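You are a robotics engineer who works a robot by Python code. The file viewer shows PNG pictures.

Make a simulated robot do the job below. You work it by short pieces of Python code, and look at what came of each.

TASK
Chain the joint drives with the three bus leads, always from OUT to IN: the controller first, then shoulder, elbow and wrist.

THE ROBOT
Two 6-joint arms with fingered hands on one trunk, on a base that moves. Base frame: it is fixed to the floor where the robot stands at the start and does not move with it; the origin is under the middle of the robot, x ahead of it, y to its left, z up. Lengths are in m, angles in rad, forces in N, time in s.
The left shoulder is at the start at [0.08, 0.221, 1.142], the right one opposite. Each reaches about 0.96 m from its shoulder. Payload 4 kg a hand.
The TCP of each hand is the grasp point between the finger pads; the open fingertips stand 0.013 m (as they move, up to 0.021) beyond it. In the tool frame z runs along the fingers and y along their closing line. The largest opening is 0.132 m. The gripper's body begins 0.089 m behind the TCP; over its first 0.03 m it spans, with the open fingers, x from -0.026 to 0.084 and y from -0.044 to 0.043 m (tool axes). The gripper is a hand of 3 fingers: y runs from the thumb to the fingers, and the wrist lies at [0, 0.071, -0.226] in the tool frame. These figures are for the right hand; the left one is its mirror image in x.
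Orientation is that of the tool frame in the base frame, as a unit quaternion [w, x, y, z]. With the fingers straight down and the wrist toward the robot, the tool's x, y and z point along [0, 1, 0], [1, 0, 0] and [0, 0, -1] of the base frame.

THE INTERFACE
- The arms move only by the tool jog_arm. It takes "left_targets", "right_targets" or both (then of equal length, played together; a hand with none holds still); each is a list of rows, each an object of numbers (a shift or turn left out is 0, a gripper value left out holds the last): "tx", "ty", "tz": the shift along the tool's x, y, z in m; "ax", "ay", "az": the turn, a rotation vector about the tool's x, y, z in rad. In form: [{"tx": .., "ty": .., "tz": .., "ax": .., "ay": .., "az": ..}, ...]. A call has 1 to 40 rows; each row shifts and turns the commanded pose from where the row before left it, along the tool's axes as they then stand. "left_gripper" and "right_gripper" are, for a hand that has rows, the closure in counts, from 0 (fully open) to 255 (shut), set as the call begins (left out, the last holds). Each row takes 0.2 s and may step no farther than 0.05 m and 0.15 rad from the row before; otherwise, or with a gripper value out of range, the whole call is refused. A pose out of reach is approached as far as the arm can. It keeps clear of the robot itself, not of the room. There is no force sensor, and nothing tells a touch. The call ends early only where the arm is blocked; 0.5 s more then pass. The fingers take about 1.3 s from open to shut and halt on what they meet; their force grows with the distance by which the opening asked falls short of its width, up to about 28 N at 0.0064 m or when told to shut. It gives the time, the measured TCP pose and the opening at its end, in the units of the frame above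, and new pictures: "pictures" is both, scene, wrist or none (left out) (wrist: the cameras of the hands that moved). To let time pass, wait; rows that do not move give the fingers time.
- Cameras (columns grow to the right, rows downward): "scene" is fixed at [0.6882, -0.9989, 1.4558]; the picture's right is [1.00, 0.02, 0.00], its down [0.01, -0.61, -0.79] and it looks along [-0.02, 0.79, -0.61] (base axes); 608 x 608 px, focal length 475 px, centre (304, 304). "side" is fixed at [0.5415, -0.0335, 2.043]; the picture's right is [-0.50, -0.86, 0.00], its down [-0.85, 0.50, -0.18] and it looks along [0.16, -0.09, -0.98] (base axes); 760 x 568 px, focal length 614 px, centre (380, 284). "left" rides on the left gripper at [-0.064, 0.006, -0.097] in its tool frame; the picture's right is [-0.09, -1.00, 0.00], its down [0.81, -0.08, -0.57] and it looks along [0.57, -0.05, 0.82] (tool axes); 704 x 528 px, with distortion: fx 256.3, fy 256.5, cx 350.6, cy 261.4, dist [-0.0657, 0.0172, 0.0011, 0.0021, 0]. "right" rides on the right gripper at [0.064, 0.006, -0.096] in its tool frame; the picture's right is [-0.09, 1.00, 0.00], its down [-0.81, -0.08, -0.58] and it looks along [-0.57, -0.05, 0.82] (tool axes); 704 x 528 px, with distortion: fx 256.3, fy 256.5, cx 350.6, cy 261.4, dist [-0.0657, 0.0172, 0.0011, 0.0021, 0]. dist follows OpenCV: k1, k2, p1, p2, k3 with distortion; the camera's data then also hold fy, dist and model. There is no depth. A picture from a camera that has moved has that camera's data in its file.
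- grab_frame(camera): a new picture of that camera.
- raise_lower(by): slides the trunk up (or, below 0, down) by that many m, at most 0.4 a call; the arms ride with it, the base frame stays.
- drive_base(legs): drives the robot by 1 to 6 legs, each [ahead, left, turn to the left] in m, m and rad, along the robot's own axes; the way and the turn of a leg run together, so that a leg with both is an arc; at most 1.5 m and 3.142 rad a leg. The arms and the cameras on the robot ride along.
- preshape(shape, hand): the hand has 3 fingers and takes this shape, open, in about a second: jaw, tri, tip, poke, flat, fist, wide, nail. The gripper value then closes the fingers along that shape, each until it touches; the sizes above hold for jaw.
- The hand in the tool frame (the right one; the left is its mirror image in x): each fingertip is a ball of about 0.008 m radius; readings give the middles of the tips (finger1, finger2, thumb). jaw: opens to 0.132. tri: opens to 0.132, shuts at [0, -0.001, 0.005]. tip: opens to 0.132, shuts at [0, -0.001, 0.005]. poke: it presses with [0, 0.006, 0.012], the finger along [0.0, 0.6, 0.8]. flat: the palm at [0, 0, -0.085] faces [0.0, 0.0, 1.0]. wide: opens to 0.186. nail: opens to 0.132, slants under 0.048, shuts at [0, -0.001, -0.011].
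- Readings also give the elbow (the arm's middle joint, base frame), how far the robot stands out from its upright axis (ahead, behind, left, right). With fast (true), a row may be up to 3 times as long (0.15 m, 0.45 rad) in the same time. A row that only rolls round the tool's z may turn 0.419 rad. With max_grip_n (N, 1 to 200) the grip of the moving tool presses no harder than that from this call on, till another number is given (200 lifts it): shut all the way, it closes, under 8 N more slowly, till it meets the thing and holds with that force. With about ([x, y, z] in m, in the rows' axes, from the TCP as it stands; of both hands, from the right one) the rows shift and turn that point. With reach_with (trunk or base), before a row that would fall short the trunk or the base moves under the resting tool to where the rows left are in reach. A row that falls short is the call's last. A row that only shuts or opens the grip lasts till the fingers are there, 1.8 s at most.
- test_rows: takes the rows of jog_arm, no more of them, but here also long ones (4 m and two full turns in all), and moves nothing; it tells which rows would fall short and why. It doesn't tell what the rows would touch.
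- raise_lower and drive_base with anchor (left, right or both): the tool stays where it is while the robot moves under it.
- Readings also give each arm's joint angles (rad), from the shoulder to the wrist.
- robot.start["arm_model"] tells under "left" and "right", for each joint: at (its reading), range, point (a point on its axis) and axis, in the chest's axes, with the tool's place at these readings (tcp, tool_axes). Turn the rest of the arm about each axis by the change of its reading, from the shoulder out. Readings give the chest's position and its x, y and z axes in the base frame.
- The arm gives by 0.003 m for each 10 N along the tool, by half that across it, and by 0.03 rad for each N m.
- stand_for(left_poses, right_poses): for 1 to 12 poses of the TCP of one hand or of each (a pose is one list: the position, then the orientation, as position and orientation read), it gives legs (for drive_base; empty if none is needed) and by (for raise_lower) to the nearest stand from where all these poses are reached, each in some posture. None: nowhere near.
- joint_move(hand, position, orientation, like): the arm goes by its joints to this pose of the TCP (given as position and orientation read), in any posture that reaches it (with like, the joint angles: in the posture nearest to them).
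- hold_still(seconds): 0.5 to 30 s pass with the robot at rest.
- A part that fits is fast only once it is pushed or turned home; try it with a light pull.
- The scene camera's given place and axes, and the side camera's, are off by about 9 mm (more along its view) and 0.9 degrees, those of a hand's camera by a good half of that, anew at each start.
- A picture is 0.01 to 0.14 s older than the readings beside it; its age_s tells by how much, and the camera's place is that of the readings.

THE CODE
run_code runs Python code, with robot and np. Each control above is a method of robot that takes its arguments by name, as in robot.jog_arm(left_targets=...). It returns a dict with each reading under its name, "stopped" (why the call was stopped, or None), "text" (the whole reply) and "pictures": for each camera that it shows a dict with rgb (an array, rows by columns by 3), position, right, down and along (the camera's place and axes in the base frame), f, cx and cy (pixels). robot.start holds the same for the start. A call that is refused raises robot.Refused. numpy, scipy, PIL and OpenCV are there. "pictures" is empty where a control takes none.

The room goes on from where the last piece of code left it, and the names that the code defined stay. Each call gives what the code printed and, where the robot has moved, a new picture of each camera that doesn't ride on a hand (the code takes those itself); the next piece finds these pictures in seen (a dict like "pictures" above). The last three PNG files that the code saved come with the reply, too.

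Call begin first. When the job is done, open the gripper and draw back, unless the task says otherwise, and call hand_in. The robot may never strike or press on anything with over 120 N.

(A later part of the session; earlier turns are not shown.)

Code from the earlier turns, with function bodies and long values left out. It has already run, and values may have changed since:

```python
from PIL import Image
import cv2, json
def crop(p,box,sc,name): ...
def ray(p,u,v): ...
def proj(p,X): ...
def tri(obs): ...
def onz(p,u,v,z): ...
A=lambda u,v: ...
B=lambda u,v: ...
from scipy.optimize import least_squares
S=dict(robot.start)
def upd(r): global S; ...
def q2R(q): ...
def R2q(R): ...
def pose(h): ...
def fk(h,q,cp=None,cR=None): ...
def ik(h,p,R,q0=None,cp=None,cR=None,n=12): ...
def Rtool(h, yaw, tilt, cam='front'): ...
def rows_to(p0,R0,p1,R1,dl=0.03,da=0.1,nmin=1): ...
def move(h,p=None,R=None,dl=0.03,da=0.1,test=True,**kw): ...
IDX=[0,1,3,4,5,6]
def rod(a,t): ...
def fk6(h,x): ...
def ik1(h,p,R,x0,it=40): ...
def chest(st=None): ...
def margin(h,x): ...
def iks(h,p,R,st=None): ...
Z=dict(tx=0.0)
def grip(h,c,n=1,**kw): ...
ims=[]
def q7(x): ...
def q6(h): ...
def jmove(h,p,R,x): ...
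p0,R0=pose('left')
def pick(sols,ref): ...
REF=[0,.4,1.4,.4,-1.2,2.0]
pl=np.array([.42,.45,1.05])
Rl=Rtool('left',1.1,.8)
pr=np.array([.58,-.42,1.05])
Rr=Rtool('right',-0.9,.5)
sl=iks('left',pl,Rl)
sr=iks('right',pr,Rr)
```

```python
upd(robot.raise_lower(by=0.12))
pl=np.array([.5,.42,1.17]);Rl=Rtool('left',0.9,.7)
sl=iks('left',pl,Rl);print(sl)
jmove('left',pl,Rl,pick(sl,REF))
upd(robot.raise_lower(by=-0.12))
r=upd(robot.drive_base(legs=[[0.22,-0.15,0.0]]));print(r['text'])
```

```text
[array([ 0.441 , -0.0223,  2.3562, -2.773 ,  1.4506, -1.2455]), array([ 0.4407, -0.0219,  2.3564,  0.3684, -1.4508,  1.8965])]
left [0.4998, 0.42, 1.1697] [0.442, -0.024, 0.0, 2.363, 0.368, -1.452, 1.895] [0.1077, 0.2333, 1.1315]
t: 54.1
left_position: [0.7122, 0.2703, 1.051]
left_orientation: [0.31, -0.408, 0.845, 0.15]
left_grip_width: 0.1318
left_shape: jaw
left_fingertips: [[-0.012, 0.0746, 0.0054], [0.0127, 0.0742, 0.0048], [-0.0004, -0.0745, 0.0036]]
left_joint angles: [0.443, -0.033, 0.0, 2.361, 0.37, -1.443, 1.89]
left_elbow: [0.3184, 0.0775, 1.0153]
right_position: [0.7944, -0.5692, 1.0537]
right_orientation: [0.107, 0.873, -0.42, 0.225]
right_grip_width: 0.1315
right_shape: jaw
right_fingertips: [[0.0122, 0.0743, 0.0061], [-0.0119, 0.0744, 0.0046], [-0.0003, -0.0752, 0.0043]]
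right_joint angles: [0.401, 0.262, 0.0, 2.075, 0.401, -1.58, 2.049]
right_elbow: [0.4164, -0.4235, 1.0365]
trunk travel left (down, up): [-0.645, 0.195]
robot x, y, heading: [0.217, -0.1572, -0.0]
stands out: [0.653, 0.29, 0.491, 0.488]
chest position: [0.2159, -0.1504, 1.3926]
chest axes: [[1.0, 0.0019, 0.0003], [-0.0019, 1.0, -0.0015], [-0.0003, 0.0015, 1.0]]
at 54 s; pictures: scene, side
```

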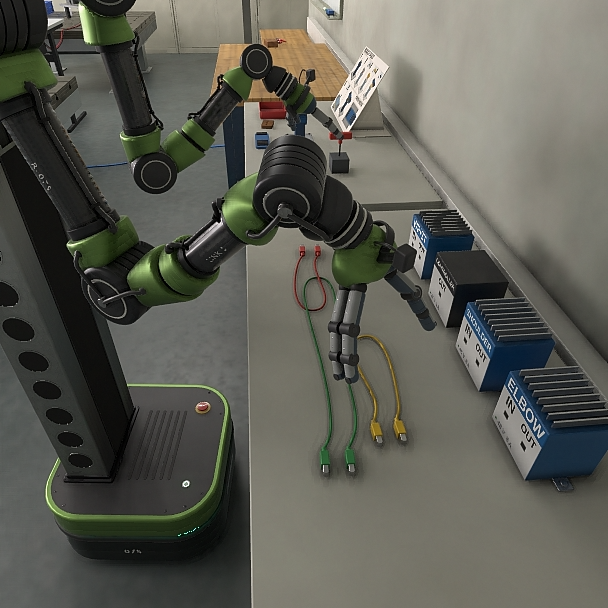

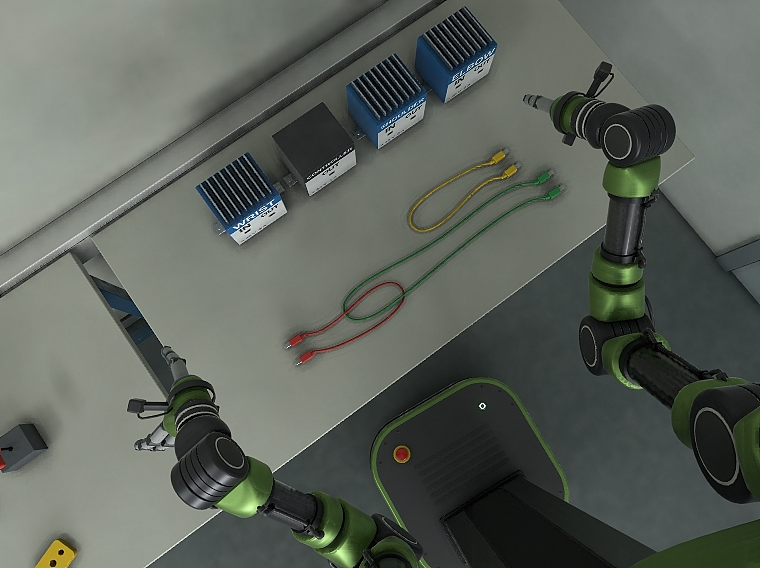

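```python
import pickle
LOG=[]
def snap(cam,tag=''):
    r=robot.grab_frame(camera=cam); p=r['pictures'][cam]; upd(r)
    p=dict(p);p['cam']=cam;p['tag']=tag
    if cam in('left','right'): p['tcp'],p['R']=pose(cam); p['tips']=np.array(S[cam+'_fingertips'])
    LOG.append(p);p['id']=len(LOG)-1;return p
def save(p,name,box=None,sc=1):
    im=Image.fromarray(p['rgb'])
    if box: im=im.crop(box)
    if sc!=1: im=im.resize((int(im.width*sc),int(im.height*sc)),Image.BICUBIC)
    im.save(name)
print(iks('right',[.82,-.51,.88],Rtool('right',-1.4,0.1)))
move('right',[.82,-.51,.96],Rtool('right',-1.3,0.1))
p1=snap('right');save(p1,'a.png',sc=2)
move('right',[.82,-.505,.875],Rtool('right',-1.3,0.1))
p2=snap('right');save(p2,'b.png',sc=2)
```

```text
[array([ 0.2773,  0.2559,  1.6101,  0.2257, -1.2004,  2.6503])]
right at [ 0.8223 -0.5147  0.9566] err [ 0.0023 -0.0047 -0.0034] rot err 0.0066 q [0.298, 0.323, 0.0, 1.763, 0.284, -1.442, 2.594] w 0.1315
right at [ 0.8193 -0.5027  0.8742] err [-0.0007  0.0023 -0.0008] rot err 0.0087 q [0.283, 0.241, 0.0, 1.621, 0.3, -1.22, 2.546] w 0.1315
at 57 s; pictures: scene, side, a.png, b.png
```

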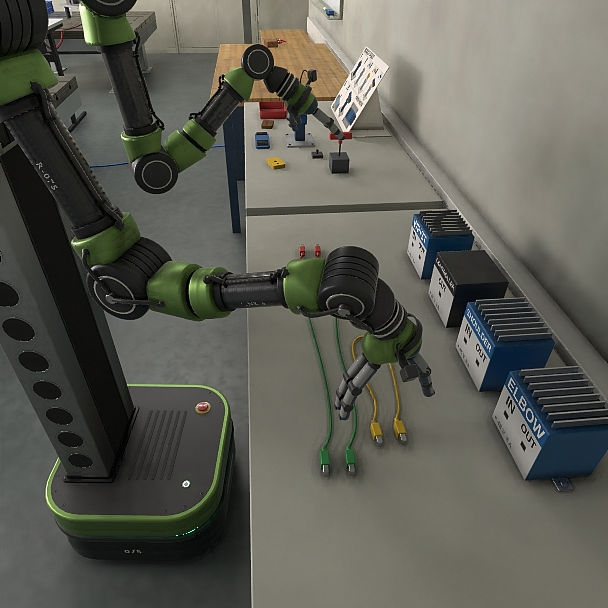

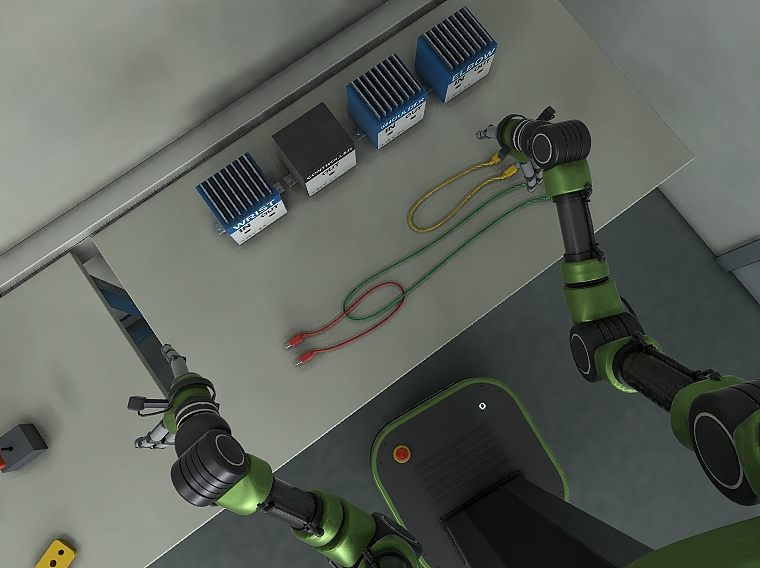

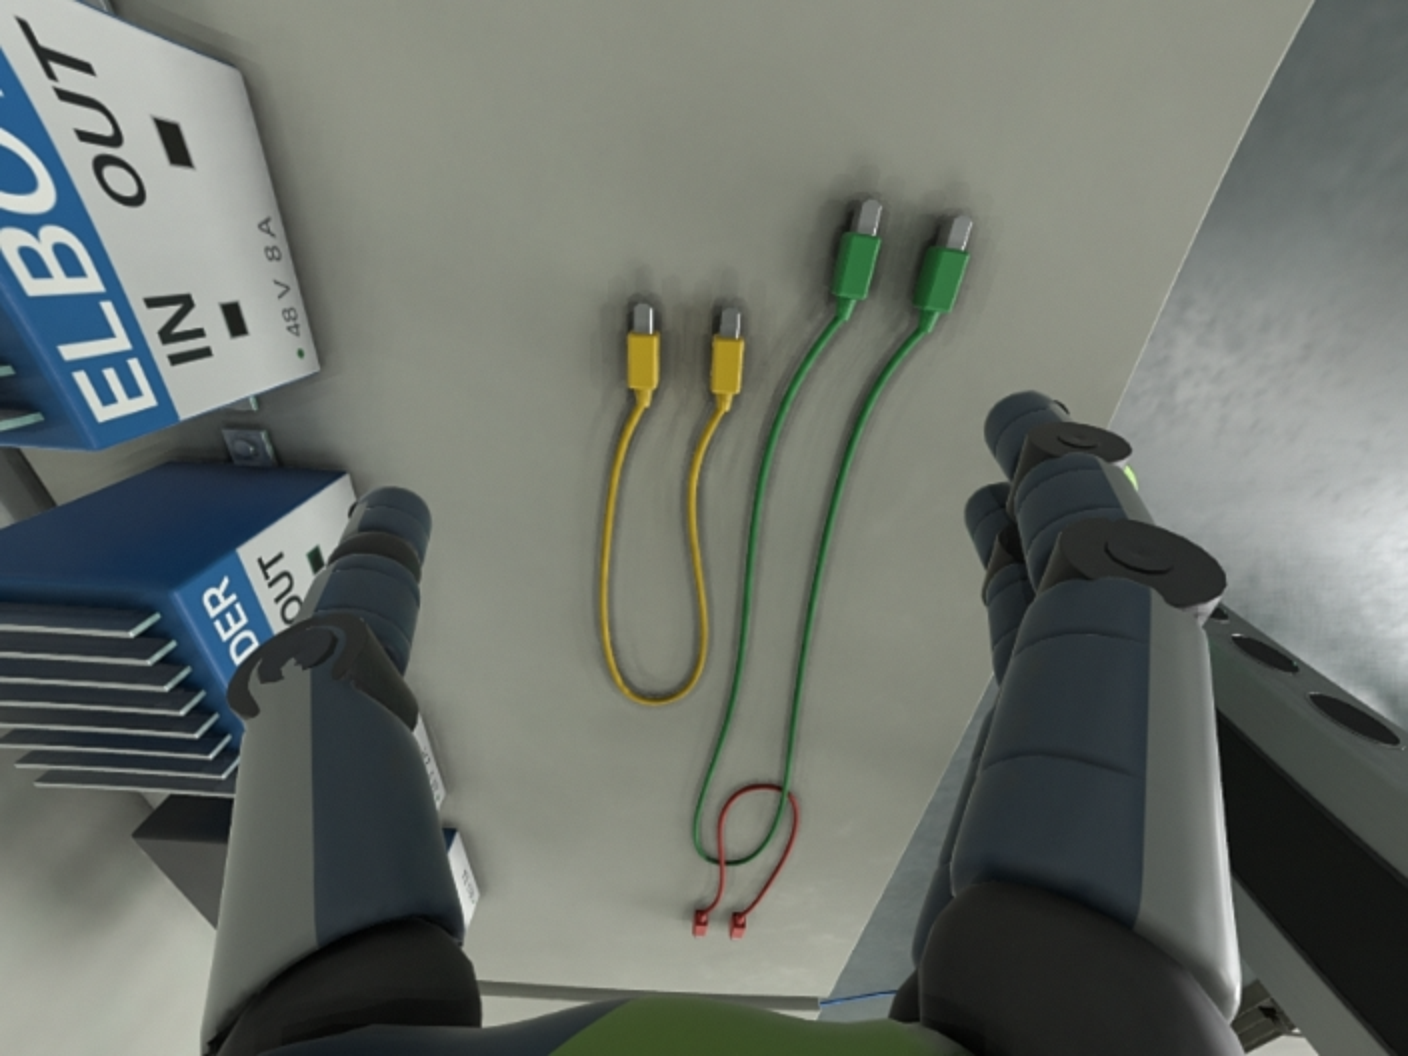

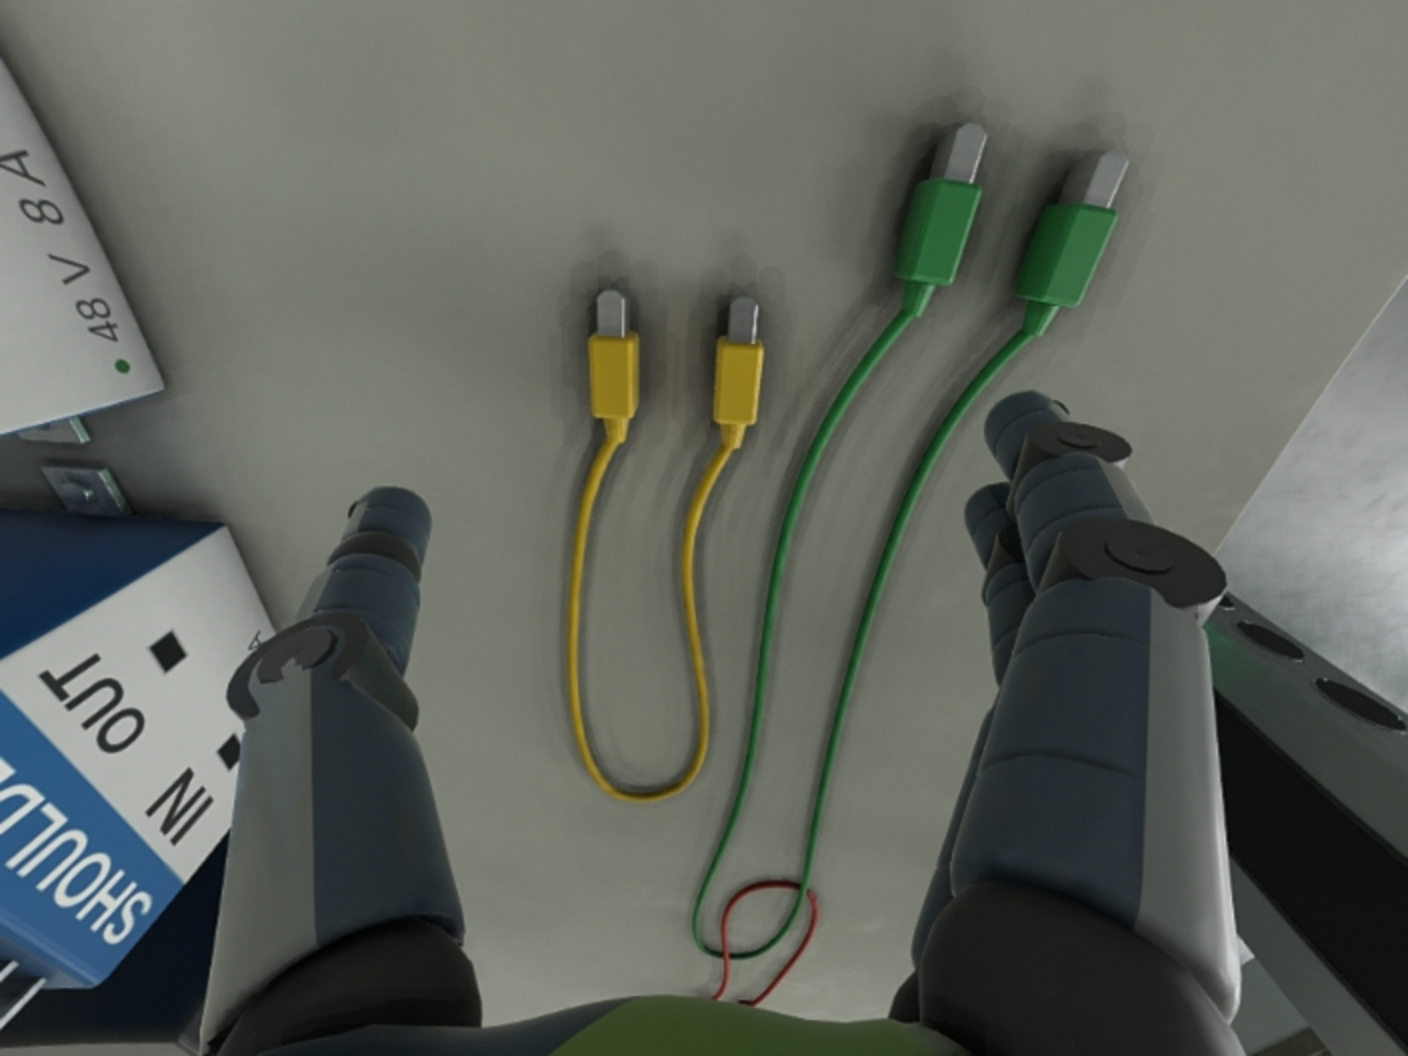

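```python
views=[([.80,-.50,.95],-0.6,.7),([.86,-.48,.90],0.1,1.0),([.88,-.36,.90],0.3,1.1),([.84,-.30,.93],-0.3,1.2),([.84,-.20,.90],0.3,1.0),([.78,-.22,.93],0.7,.8),([.80,-.36,.90],-0.9,.3)]
for p,y,t in views:
    print(np.round(iks('right',p,Rtool('right',y,t)),2).tolist())
```

```text
[[0.29, -0.02, 2.01, 0.52, -1.19, 1.63], [0.29, -0.02, 2.01, -2.62, 1.19, -1.51]]
[[0.48, 0.13, 1.54, 1.12, -1.42, 0.57], [0.48, 0.13, 1.54, -2.02, 1.42, -2.57]]
[[0.27, 0.13, 1.49, 1.2, -1.35, 0.44], [0.27, 0.13, 1.49, -1.95, 1.35, -2.7]]
[[-0.21, -0.14, 1.81, 0.53, -0.44, 1.27], [-0.21, -0.14, 1.81, -2.61, 0.44, -1.88]]
[[-0.13, 0.01, 1.68, 1.0, -1.08, 0.79], [-0.13, 0.01, 1.68, -2.14, 1.08, -2.35]]
[[0.01, 0.08, 1.79, 1.03, -1.73, 0.81], [0.01, 0.08, 1.79, -2.11, 1.73, -2.33]]
[[-0.05, 0.1, 1.85, 0.2, -1.23, 2.42]]
at 57 s; pictures: none, as the robot has not moved
```

```python
move('right',[.82,-.505,.94])
V=[p1,p2]
for p,y,t in views:
    move('right',p,Rtool('right',y,t),dl=.025,da=.08)
    upd(robot.hold_still(seconds=0.5))
    V.append(snap('right'))
def sheet(ps,name,nc=2):
    ims=[p['rgb'] if isinstance(p,dict) else p for p in ps]
    while len(ims)%nc: ims.append(np.zeros_like(ims[0]))
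    Image.fromarray(np.vstack([np.hstack(ims[i:i+nc]) for i in range(0,len(ims),nc)])).save(name)
sheet(V[2:6],'a.png');sheet(V[6:],'b.png')
```

```text
right at [ 0.8202 -0.5063  0.9394] err [ 0.0002 -0.0013 -0.0006] rot err 0.0000 q [0.288, 0.288, 0.0, 1.754, 0.29, -1.391, 2.594] w 0.1315
right at [ 0.8006 -0.4971  0.9529] err [0.0006 0.0029 0.0029] rot err 0.0019 q [0.29, -0.021, 0.0, 2.026, 0.515, -1.201, 1.637] w 0.1315
right at [ 0.8604 -0.4801  0.8978] err [ 0.0004 -0.0001 -0.0022] rot err 0.0020 q [0.478, 0.126, 0.0, 1.545, 1.121, -1.424, 0.571] w 0.1315
right at [ 0.8796 -0.3601  0.9012] err [-0.0004 -0.0001  0.0012] rot err 0.0051 q [0.272, 0.117, 0.0, 1.506, 1.194, -1.356, 0.452] w 0.1315
right at [ 0.8407 -0.2995  0.9268] err [ 0.0007  0.0005 -0.0032] rot err 0.0076 q [-0.204, -0.147, 0.0, 1.815, 0.534, -0.445, 1.257] w 0.1315
right at [ 0.8399 -0.1997  0.9022] err [-0.0001  0.0003  0.0022] rot err 0.0048 q [-0.129, 0.0, 0.0, 1.703, 0.998, -1.077, 0.805] w 0.1315
right at [ 0.7785 -0.2198  0.9304] err [-0.0015  0.0002  0.0004] rot err 0.0044 q [0.016, 0.07, 0.0, 1.81, 1.033, -1.735, 0.82] w 0.1315
right at [ 0.801  -0.3619  0.9017] err [ 0.001  -0.0019  0.0017] rot err 0.0044 q [-0.044, 0.099, 0.0, 1.864, 0.209, -1.237, 2.409] w 0.1315
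at 80 s; pictures: scene, side, a.png, b.png
```

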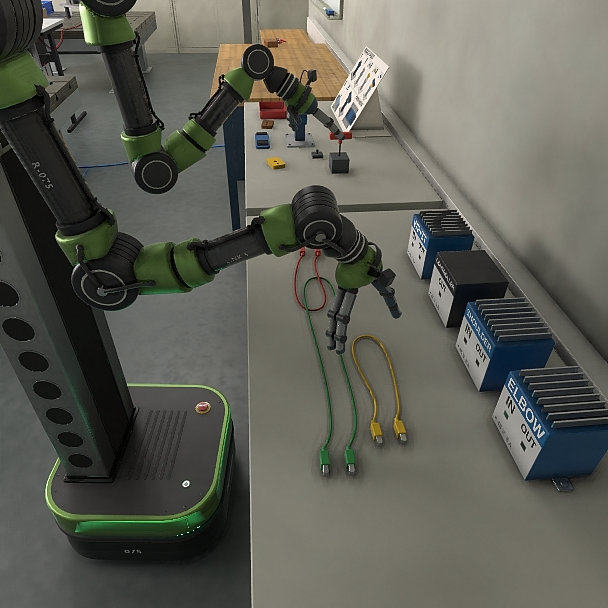

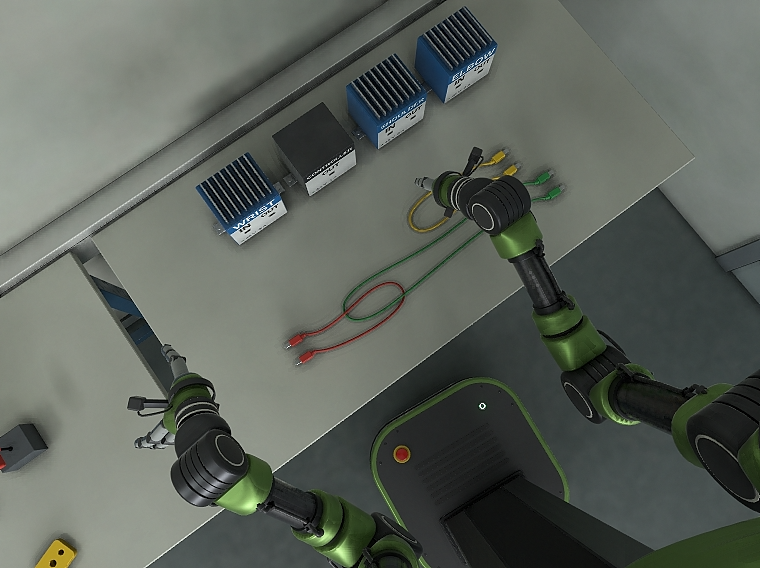

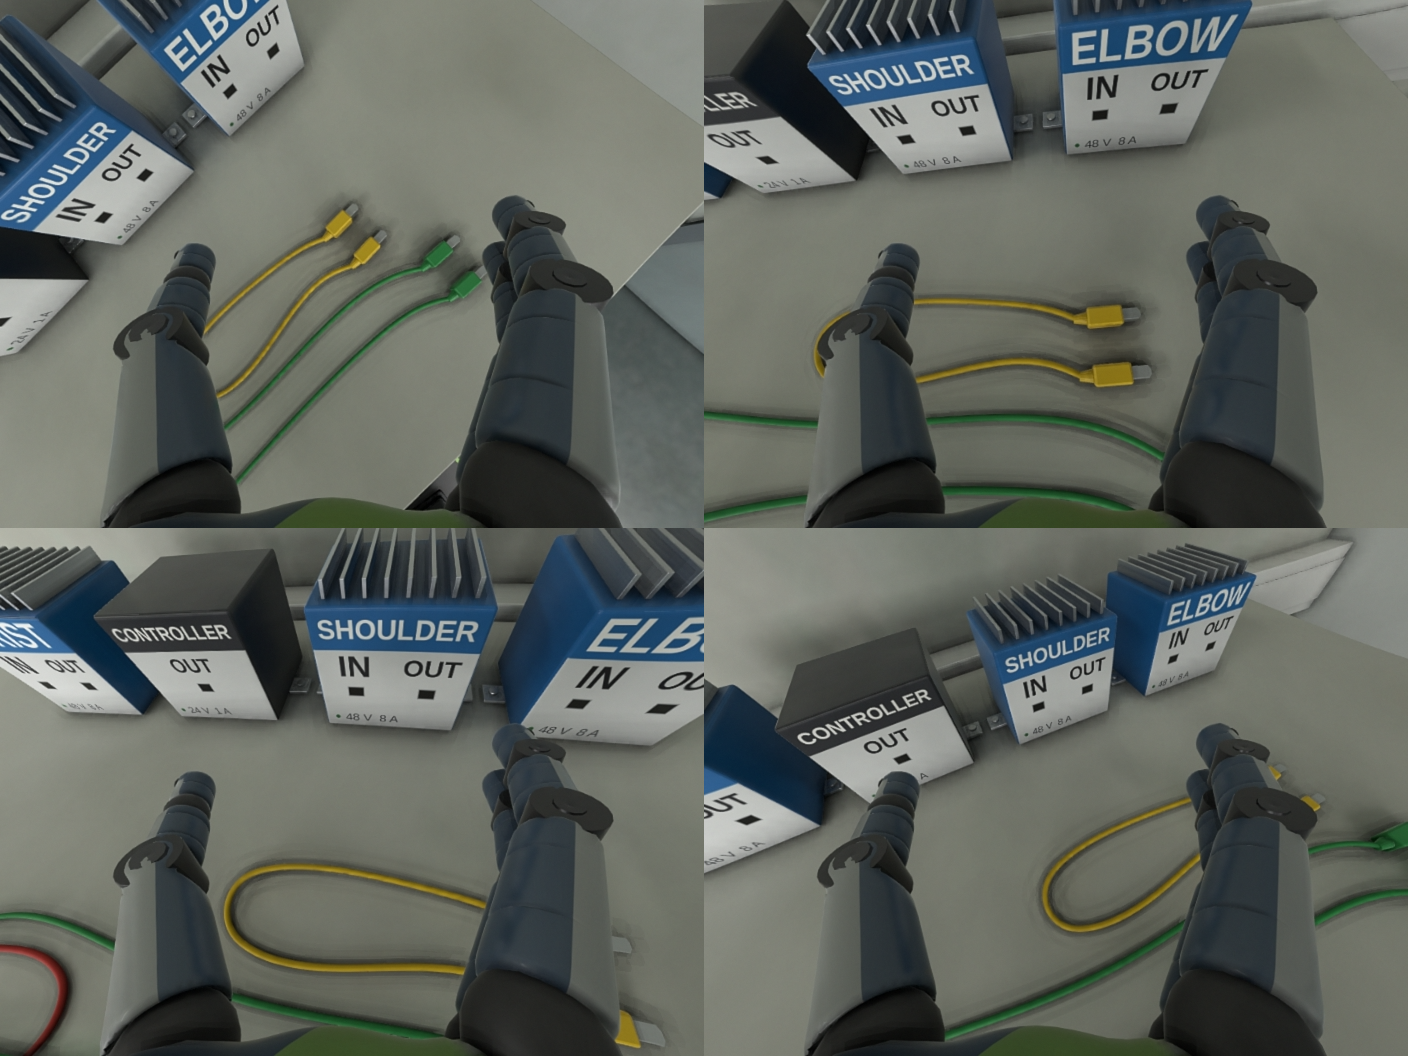

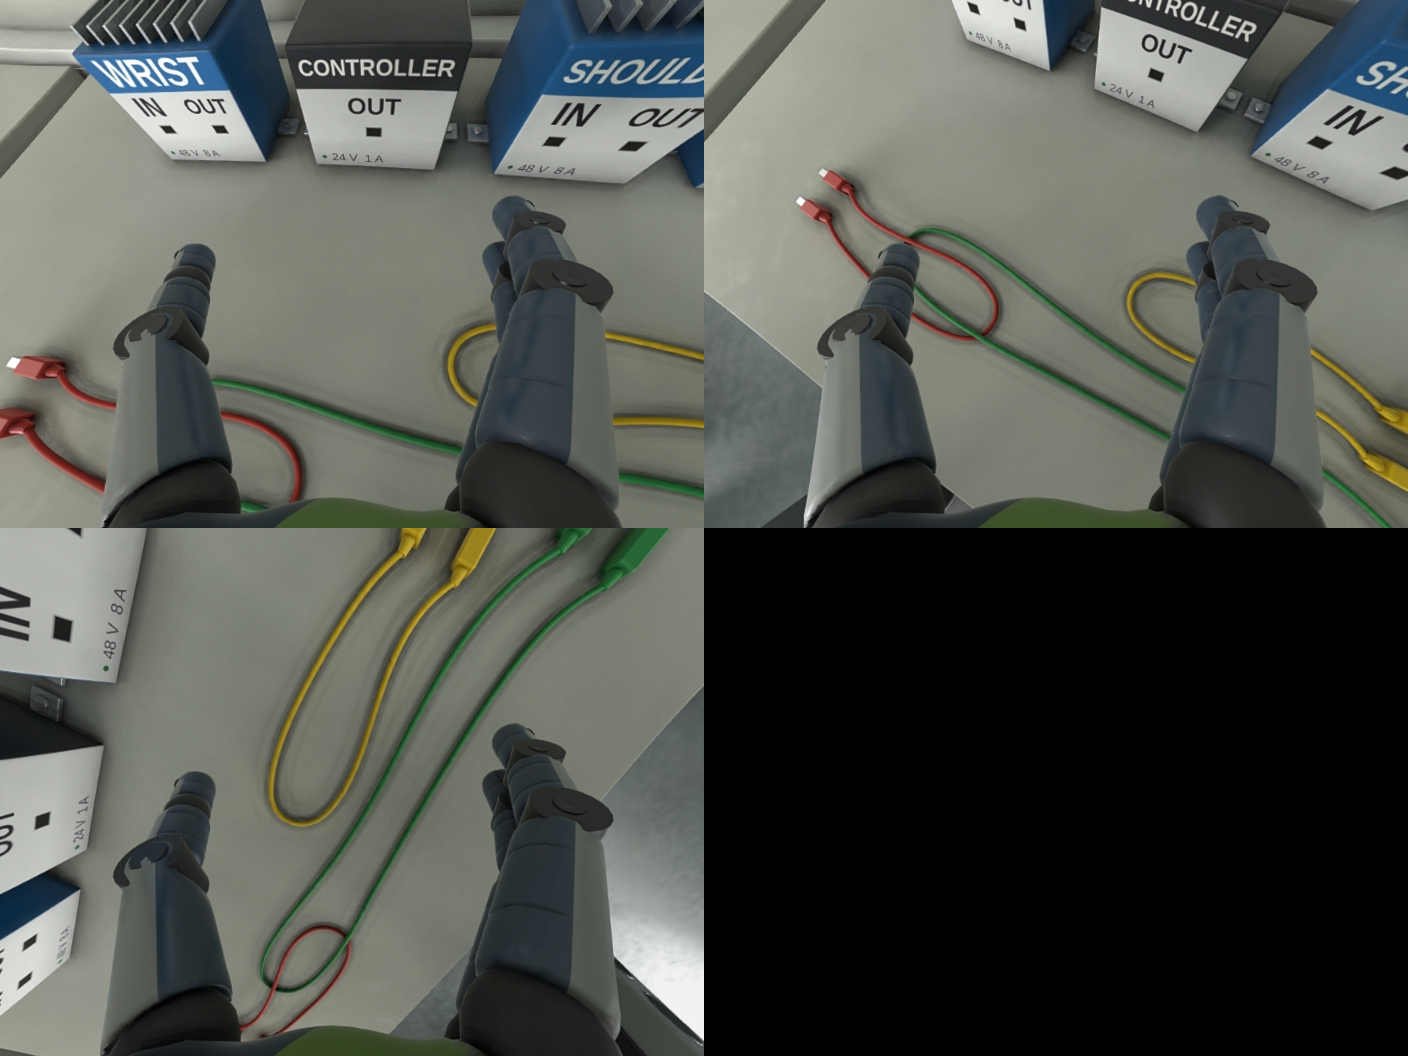

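```python
def blob(p,u,v,r=16):
    g=p['rgb'].astype(float).mean(2);H,W=g.shape
    u0,v0=int(round(u)),int(round(v));x0,y0=max(u0-r,0),max(v0-r,0)
    w=g[y0:min(v0+r+1,H),x0:min(u0+r+1,W)]
    bg=np.percentile(w,70);lo=g[max(v0-2,0):v0+3,max(u0-2,0):u0+3].min()
    m=(w<(bg+lo)/2).astype(np.uint8);n,lab=cv2.connectedComponents(m)
    ys,xs=np.nonzero(m);k=np.argmin((ys+y0-v)**2+(xs+x0-u)**2);M=(lab==lab[ys[k],xs[k]]).astype(np.uint8)
    D=cv2.dilate(M,np.ones((3,3),np.uint8));ring=(cv2.dilate(M,np.ones((7,7),np.uint8))>0)&(cv2.dilate(M,np.ones((5,5),np.uint8))==0)
    bg=np.median(w[ring]);lo=np.percentile(w[M>0],50)
    wt=np.clip((bg-w)/(bg-lo),0,1)*D
    yy,xx=np.mgrid[:w.shape[0],:w.shape[1]]
    return np.array([(wt*xx).sum()/wt.sum()+x0,(wt*yy).sum()/wt.sum()+y0]),wt.sum()
man=[dict(eOUT=(86,71),eIN=(117,160),eLED=(150.5,177)),dict(sOUT=(84,326),eLED=(61,183)),
dict(eOUT=(274,51),eIN=(230,91),sOUT=(145,175),sIN=(103,217),eLED=(231,124)),
dict(cOUT=(63,160),sIN=(202,139),sOUT=(263,130),eIN=(396,115),eOUT=(465,108),eLED=(373,148),sLED=(204,166)),
dict(wIN=(48,157),wOUT=(89,158),cOUT=(206,160),sIN=(356,163),sOUT=(426,166),eIN=(578,176),eOUT=(661,181),sLED=(338,188)),
dict(wOUT=(44,292),cOUT=(199,231),sIN=(334,179),sOUT=(383,161),eIN=(469,131),eOUT=(507,118)),
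dict(wIN=(168,129),wOUT=(220,129),cOUT=(373,132),sIN=(553,142),sOUT=(632,146),cLED=(325,156),sLED=(510,167)),
dict(wIN=(269,8),wOUT=(316,24),cOUT=(452,74),sIN=(616,143),sLED=(565,154),cLED=(400,86)),
dict(sIN=(63,101),sLED=(106,140),cOUT=(42,292),wOUT=(29,412),wIN=(25,451))]
OBS=[]
for p,m in zip(V,man):
    for k,(u,v) in m.items():
        c,a=blob(p,u,v,6 if 'LED' in k else 24)
        if np.linalg.norm(c-[u,v])<3: OBS.append((p,k,c))
        else: print('drop',p['id'],k,c,a)
def camR(p): return np.c_[p['right'],p['down'],p['along']]
def corr(p,c,e=None):
    q=dict(p);R=camR(p);pos=np.array(p['position'])+R@c[:3];R=R@cv2.Rodrigues(np.array(c[3:6],float))[0]
    if e is not None: pos=pos+e[:3];R=cv2.Rodrigues(np.array(e[3:],float))[0]@R
    q['position']=pos;q['right'],q['down'],q['along']=R.T;return q
def BA(OBS,cams,sp=.0004,sr=.0015):
    names=sorted({k for _,k,_ in OBS});ids=sorted({p['id'] for p,_,_ in OBS if p['cam'] in('left','right')})
    X0=np.array([tri([(p,*c) for p,k,c in OBS if k==n])[0] for n in names])
    nc=len(cams)
    def un(x): return x[:6*nc].reshape(nc,6),x[6*nc:6*nc+3*len(names)].reshape(-1,3),x[6*nc+3*len(names):].reshape(-1,6)
    def f(x):
        C,X,E=un(x);cache={};r=[]
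        for p,k,c in OBS:
            if p['id'] not in cache: cache[p['id']]=corr(p,C[cams.index(p['cam'])],E[ids.index(p['id'])] if p['id'] in ids else None)
            r.append((proj(cache[p['id']],X[names.index(k)])-c)/.3)
        return np.r_[np.ravel(r),(C[:,:3]/.005).ravel(),(C[:,3:]/.01).ravel(),(E[:,:3]/sp).ravel(),(E[:,3:]/sr).ravel()]
    r=least_squares(f,np.r_[np.zeros(6*nc),X0.ravel(),np.zeros(6*len(ids))],x_scale=.001,loss='soft_l1',f_scale=2)
    C,X,E=un(r.x);res=r.fun[:2*len(OBS)]*.3
    cov=np.linalg.inv(r.jac.T@r.jac);print('rms px',np.sqrt((res**2).mean()),'max',np.abs(res).max());print('C',C,'\nsd',np.sqrt(np.diag(cov))[:6*nc])
    print('E',E*1000)
    return dict(zip(cams,C)),dict(zip(names,X))
CAL,PT=BA(OBS,['right'])
for k,v in PT.items():print(k,v)
```

```text
rms px 0.05701754673559811 max 0.20540188622757682
C [[ 0.0022  0.0005 -0.0012  0.0012 -0.0021 -0.0058]] 
sd [0.0006 0.0004 0.0009 0.0015 0.0019 0.0022]
E [[ 0.2043  0.0327  0.1687  0.1665 -1.1343 -0.0495]
 [-0.0839  0.0632 -0.1216 -0.1187  0.4809  0.3171]
 [ 0.0419  0.1745 -0.2376  1.185   0.6818 -0.2069]
 [-0.0615 -0.3848  1.175  -0.1423 -1.9212 -0.202 ]
 [-0.1042  0.2596 -0.5143  0.4296  1.4367  0.5751]
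 [-0.039  -0.1536 -0.1592 -0.2437  0.617  -0.278 ]
 [ 0.0683  0.1153  0.1958 -0.6435 -0.8544  0.7857]
 [ 0.0557 -0.007   0.058   0.4332 -0.2989 -0.4606]
 [-0.0766 -0.1241 -0.1396 -0.4681  0.5682 -0.5658]]
cLED [ 0.9747 -0.1309  0.8144]
cOUT [ 0.9834 -0.1795  0.8436]
eIN [ 1.0187 -0.5087  0.8463]
eLED [ 1.0166 -0.4887  0.8142]
eOUT [ 1.0249 -0.568   0.8469]
sIN [ 0.9997 -0.3297  0.8447]
sLED [ 0.998  -0.3094  0.8119]
sOUT [ 1.0061 -0.3895  0.8451]
wIN [0.9603 0.0324 0.8422]
wOUT [ 0.9669 -0.0286  0.8427]
at 80 s; pictures: none, as the robot has not moved
```

```python
def C(p): return corr(p,CAL[p['cam']]) if p['cam'] in CAL else p
def zoom(p,c,r=40,sc=8,marks=None,segs=None):
    u0,v0=int(round(c[0]))-r,int(round(c[1]))-r
    M=np.array([[sc,0,-u0*sc],[0,sc,-v0*sc]],float)
    im=cv2.warpAffine(p['rgb'],M,(2*r*sc,2*r*sc),flags=cv2.INTER_CUBIC)
    st=10 if r<=60 else 20
    for u in range((u0//st+1)*st,u0+2*r,st):
        cv2.line(im,((u-u0)*sc,0),((u-u0)*sc,8),(255,0,255),1);cv2.putText(im,str(u),((u-u0)*sc-14,20),0,.42,(255,0,255),1)
    for v in range((v0//st+1)*st,v0+2*r,st):
        cv2.line(im,(0,(v-v0)*sc),(8,(v-v0)*sc),(255,0,255),1);cv2.putText(im,str(v),(10,(v-v0)*sc+4),0,.42,(255,0,255),1)
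    T=lambda m:(int(round((m[0]-u0)*sc*16)),int(round((m[1]-v0)*sc*16)))
    for m in marks or []: cv2.circle(im,T(m),3*16,(255,0,0),1,cv2.LINE_AA,4)
    for a,b in segs or []: cv2.line(im,T(a),T(b),(0,255,255),1,cv2.LINE_AA,4)
    return im
sheet([zoom(V[1],(307,182)),zoom(V[3],(408,318)),zoom(V[3],(416,373)),zoom(V[1],(470,105))],'a.png')
sheet([zoom(V[8],(63,101),20,16),zoom(V[4],(356,163),20,16),zoom(V[2],(342,220)),zoom(V[1],(535,120))],'b.png')
```

```text
at 80 s; pictures: a.png, b.png
```

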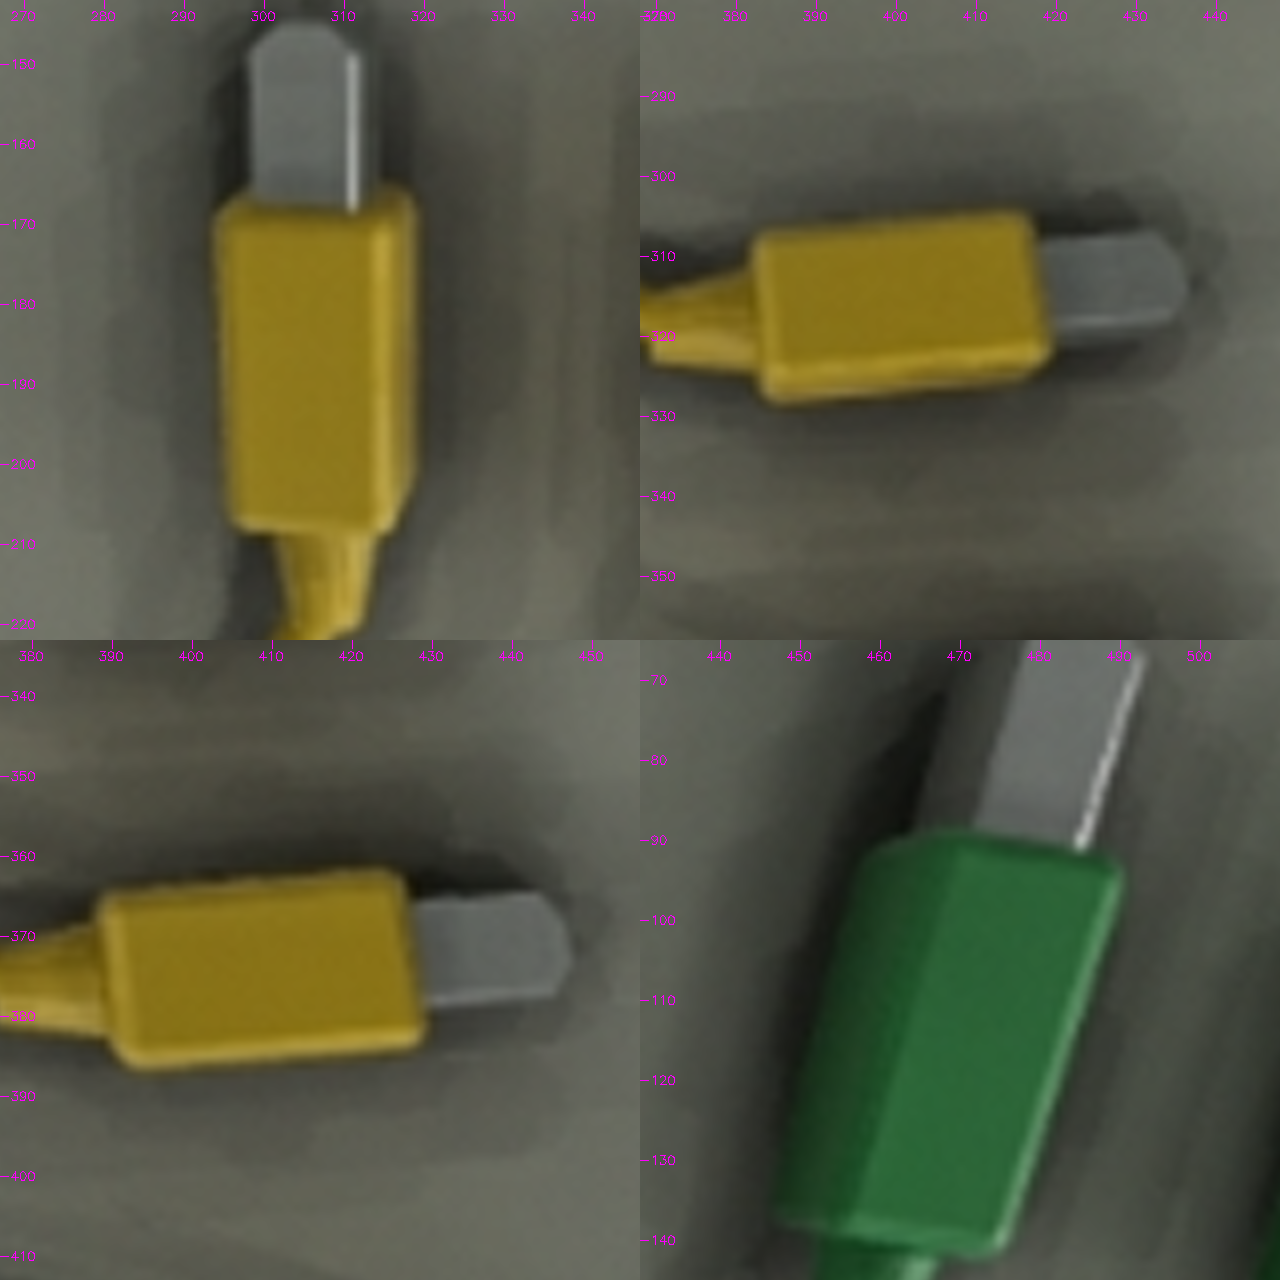

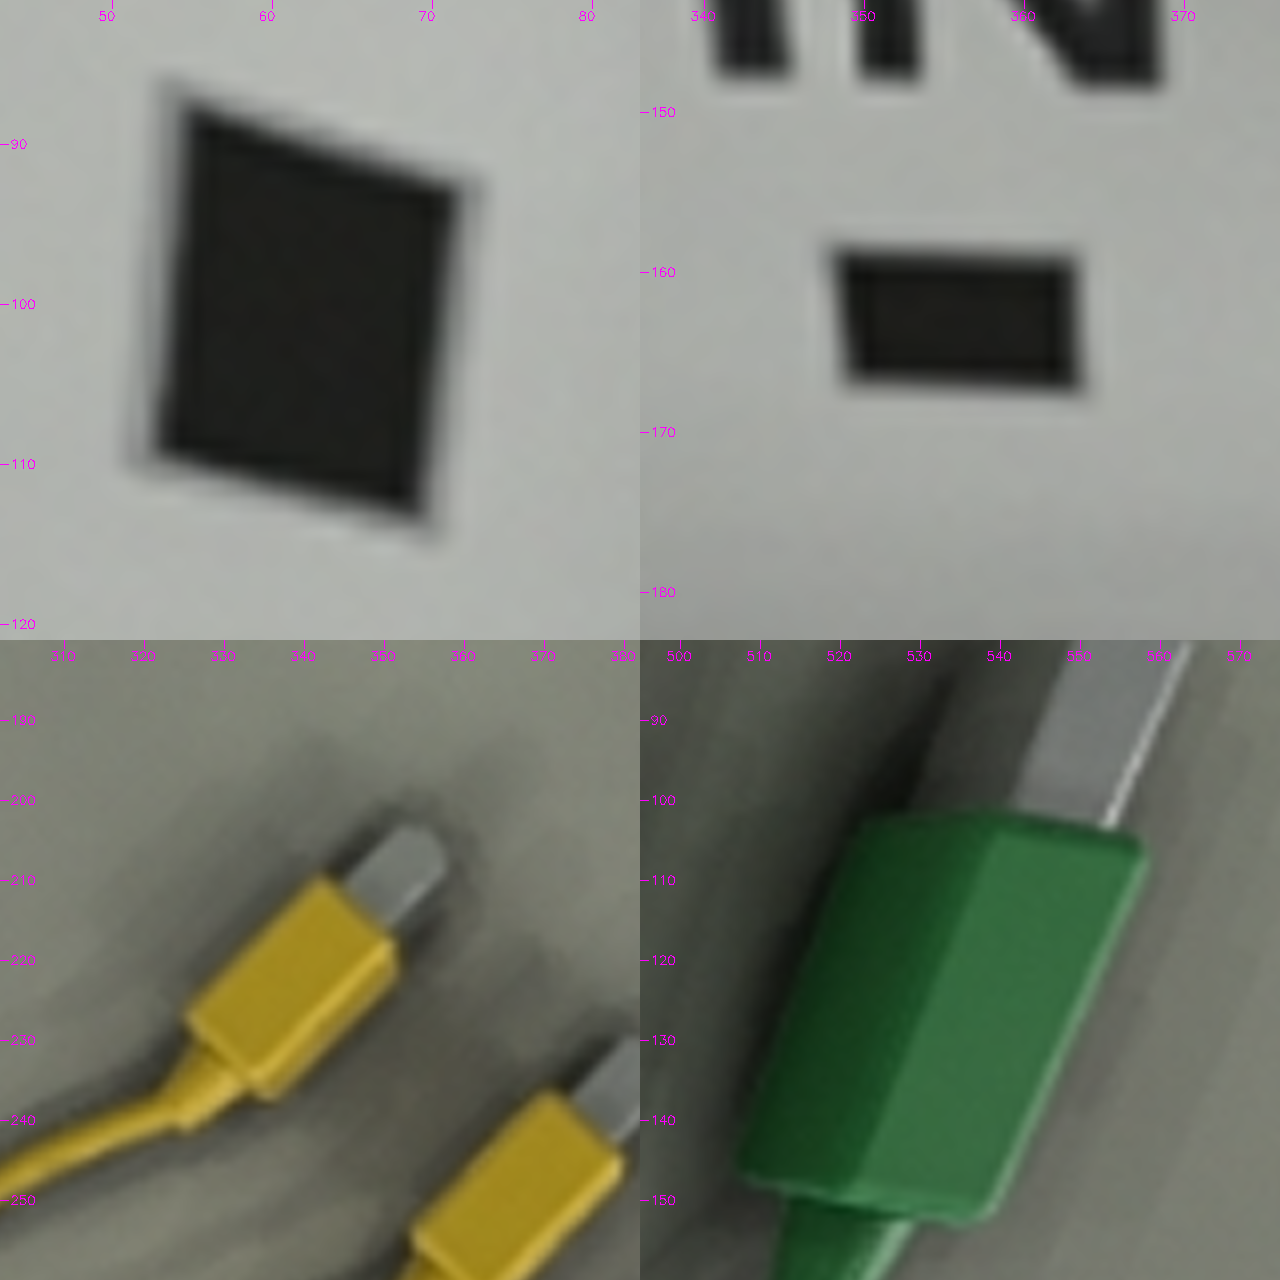

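```python
CV=[C(p) for p in V]
for nm,a,b,c in(('front',(305,170),(417.7,313.3),(346.8,213.5)),('rear',(306.3,208.3),(382.5,315.7),(329.5,231)),('tip',(304.7,145),(436.3,313.3),(356.5,204.3))):
    print(nm,*tri([(CV[1],*a),(CV[3],*b),(CV[2],*c)]))
def projs(p,X):
    d=np.atleast_2d(X)-p['position']; z=d@p['along']; x=d@p['right']/z; y=d@p['down']/z
    if 'dist' in p:
        k1,k2,p1,p2,k3=p['dist']; r2=x*x+y*y; c=1+k1*r2+k2*r2*r2
        x,y=x*c+2*p1*x*y+p2*(r2+2*x*x), y*c+p1*(r2+2*y*y)+2*p2*x*y
        return np.c_[p['f']*x+p['cx'],p['fy']*y+p['cy']]
    return np.c_[p['f']*x+p['cx'],p['f']*y+p['cy']]
def score(p,col):
    a=p['rgb'].astype(np.float32);r,g,b=a[...,0],a[...,1],a[...,2]
    if col=='y': return ((r+g)/2-b-12)
    if col=='g': return (g-(r+b)/2-5)
    if col=='r': return (r-(g+b)/2-4)
def onplane(p,u,v,P0,n):
    o,d=ray(p,u,v);return o+d*((P0-o)@n)/(d@n)
fn=np.cross(PT['eOUT']-PT['wIN'],[0,0,1]);fn/=np.linalg.norm(fn);print('face normal',fn)
print([ (k,round(float((v-PT['sIN'])@fn),4)) for k,v in PT.items()])
cs=[onplane(CV[8],u,v,PT['sIN'],fn) for u,v in((54.2,86.5),(72.2,92.5),(70,114),(52.2,109.6))]
print(np.array(cs)-PT['sIN'])
cs=[onplane(CV[4],u,v,PT['sIN'],fn) for u,v in((348,158.4),(363.3,158.8),(363.7,167.6),(348.9,167.1))]
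print(np.array(cs)-PT['sIN'])
z=tri([(CV[1],305,170),(CV[3],417.7,313.3)])[0][2]
f=lambda i,u,v,z:onz(CV[i],u,v,z)
print('W',np.linalg.norm(f(3,408,362.5,z)-f(3,409.5,385,z)),'Wn',np.linalg.norm(f(3,436,365,z-.003)-f(3,437,378.3,z-.003)))
```

```text
front [ 0.852  -0.525   0.8162] [0.0006, 0.0009, 0.0009]
rear [ 0.8493 -0.5002  0.8142] [0.0003, 0.001, 0.001]
tip [ 0.8537 -0.5389  0.8137] [0.001, 0.0015, 0.001]
face normal [-0.9943 -0.1069  0.    ]
[('cLED', 0.0036), ('cOUT', 0.0001), ('eIN', 0.0003), ('eLED', 0.0002), ('eOUT', 0.0004), ('sIN', 0.0), ('sLED', -0.0005), ('sOUT', -0.0), ('wIN', 0.0004), ('wOUT', 0.0004)]
[[ 0.0007 -0.0065  0.005 ]
 [ 0.0007 -0.0064 -0.0045]
 [-0.0008  0.0071 -0.0048]
 [-0.0007  0.007   0.0049]]
[[-0.0007  0.0061  0.0057]
 [ 0.0008 -0.0073  0.006 ]
 [ 0.0008 -0.0073 -0.0038]
 [-0.0007  0.0061 -0.004 ]]
W 0.014130719442166451 Wn 0.008479073431137478
at 80 s; pictures: none, as the robot has not moved
```

```python
def contour(p,col,c,r=45):
    sc_=score(p,col);u0,v0=int(c[0])-r,int(c[1])-r
    k=4;M=np.array([[k,0,-u0*k],[0,k,-v0*k]],float)
    w=cv2.warpAffine(sc_,M,(2*r*k,2*r*k),flags=cv2.INTER_LINEAR)
    th=np.median(w[r*k-8:r*k+8,r*k-8:r*k+8])*.3
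    n,lab=cv2.connectedComponents((w>th).astype(np.uint8));m=(lab==lab[r*k,r*k]).astype(np.uint8)
    ct=max(cv2.findContours(m,cv2.RETR_EXTERNAL,cv2.CHAIN_APPROX_NONE)[0],key=len)[:,0,:]
    return ct[::4]/k+[u0,v0]
SG=np.array([[i,j,k] for i in(-1,1) for j in(-1,1) for k in(-1,1)],float)
def rbox(L,W,H,rr=.0012):
    return np.vstack([SG*(np.array([L,W,H])/2-rr*(1-e)) for e in np.eye(3)]+[SG*(np.array([L,W,H])/2-rr*.42)])
def hulld(P,ct):
    h=cv2.convexHull(P.astype(np.float32),returnPoints=False)[:,0];h=P[h];e=np.roll(h,-1,0)-h;ln=np.linalg.norm(e,axis=1);ok=ln>1e-6;h,e,ln=h[ok],e[ok],ln[ok]
    n=np.c_[e[:,1],-e[:,0]]/ln[:,None]
    if ((h.mean(0)-h)*n).sum()>0:n=-n
    return ((ct[:,None,:]-h[None])*n[None]).sum(2).max(1)
def fitbox(ps,col,X,yaw,dims=None):
    cts=[contour(p,col,proj(p,X)) for p in ps]
    def f(x):
        d=dims or x[4:7];B=rbox(*d)@rod([0,0,1],x[3]).T+x[:3]
        return np.concatenate([hulld(projs(p,B),ct) for p,ct in zip(ps,cts)])
    x=np.r_[X,yaw,[] if dims else [.026,.014,.015]]
    for fs in(2,1,.5): x=least_squares(f,x,loss='cauchy',f_scale=fs,x_scale=[.001]*3+[.05]+[.001]*(len(x)-4)).x
    return x
z0=.808
for nm,col,(u,v),ii in(('Y1','y',(307,189),[0,1,2,3]),('Y2','y',(369,191),[0,1,2,3]),('G1','g',(469,116),[0,1,2]),('G2','g',(533,127),[0,1,2])):
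    X=onz(CV[1],u,v,z0);print(nm,X,fitbox([CV[i] for i in ii],col,X,-1.45))
sheet([zoom(V[5],(590,260),50,7),zoom(V[4],(632,480),50,7),zoom(V[7],(120,195),50,7),zoom(V[6],(40,390),50,7)],'a.png')
```

```text
Y1 [ 0.8513 -0.5112  0.808 ] [ 0.8473 -0.4902  0.8121 -1.4429  0.071   0.0148  0.0024]
Y2 [ 0.8108 -0.5174  0.808 ] [ 0.8092 -0.5085  0.8112 -1.4398  0.0447  0.0147  0.0024]
G1 [ 0.763  -0.5718  0.808 ] [ 0.7617 -0.5656  0.8039 -1.5116  0.0387  0.0143  0.0152]
G2 [ 0.7231 -0.5743  0.808 ] [ 0.7211 -0.5673  0.804  -1.5178  0.04    0.0134  0.0174]
at 80 s; pictures: a.png
```

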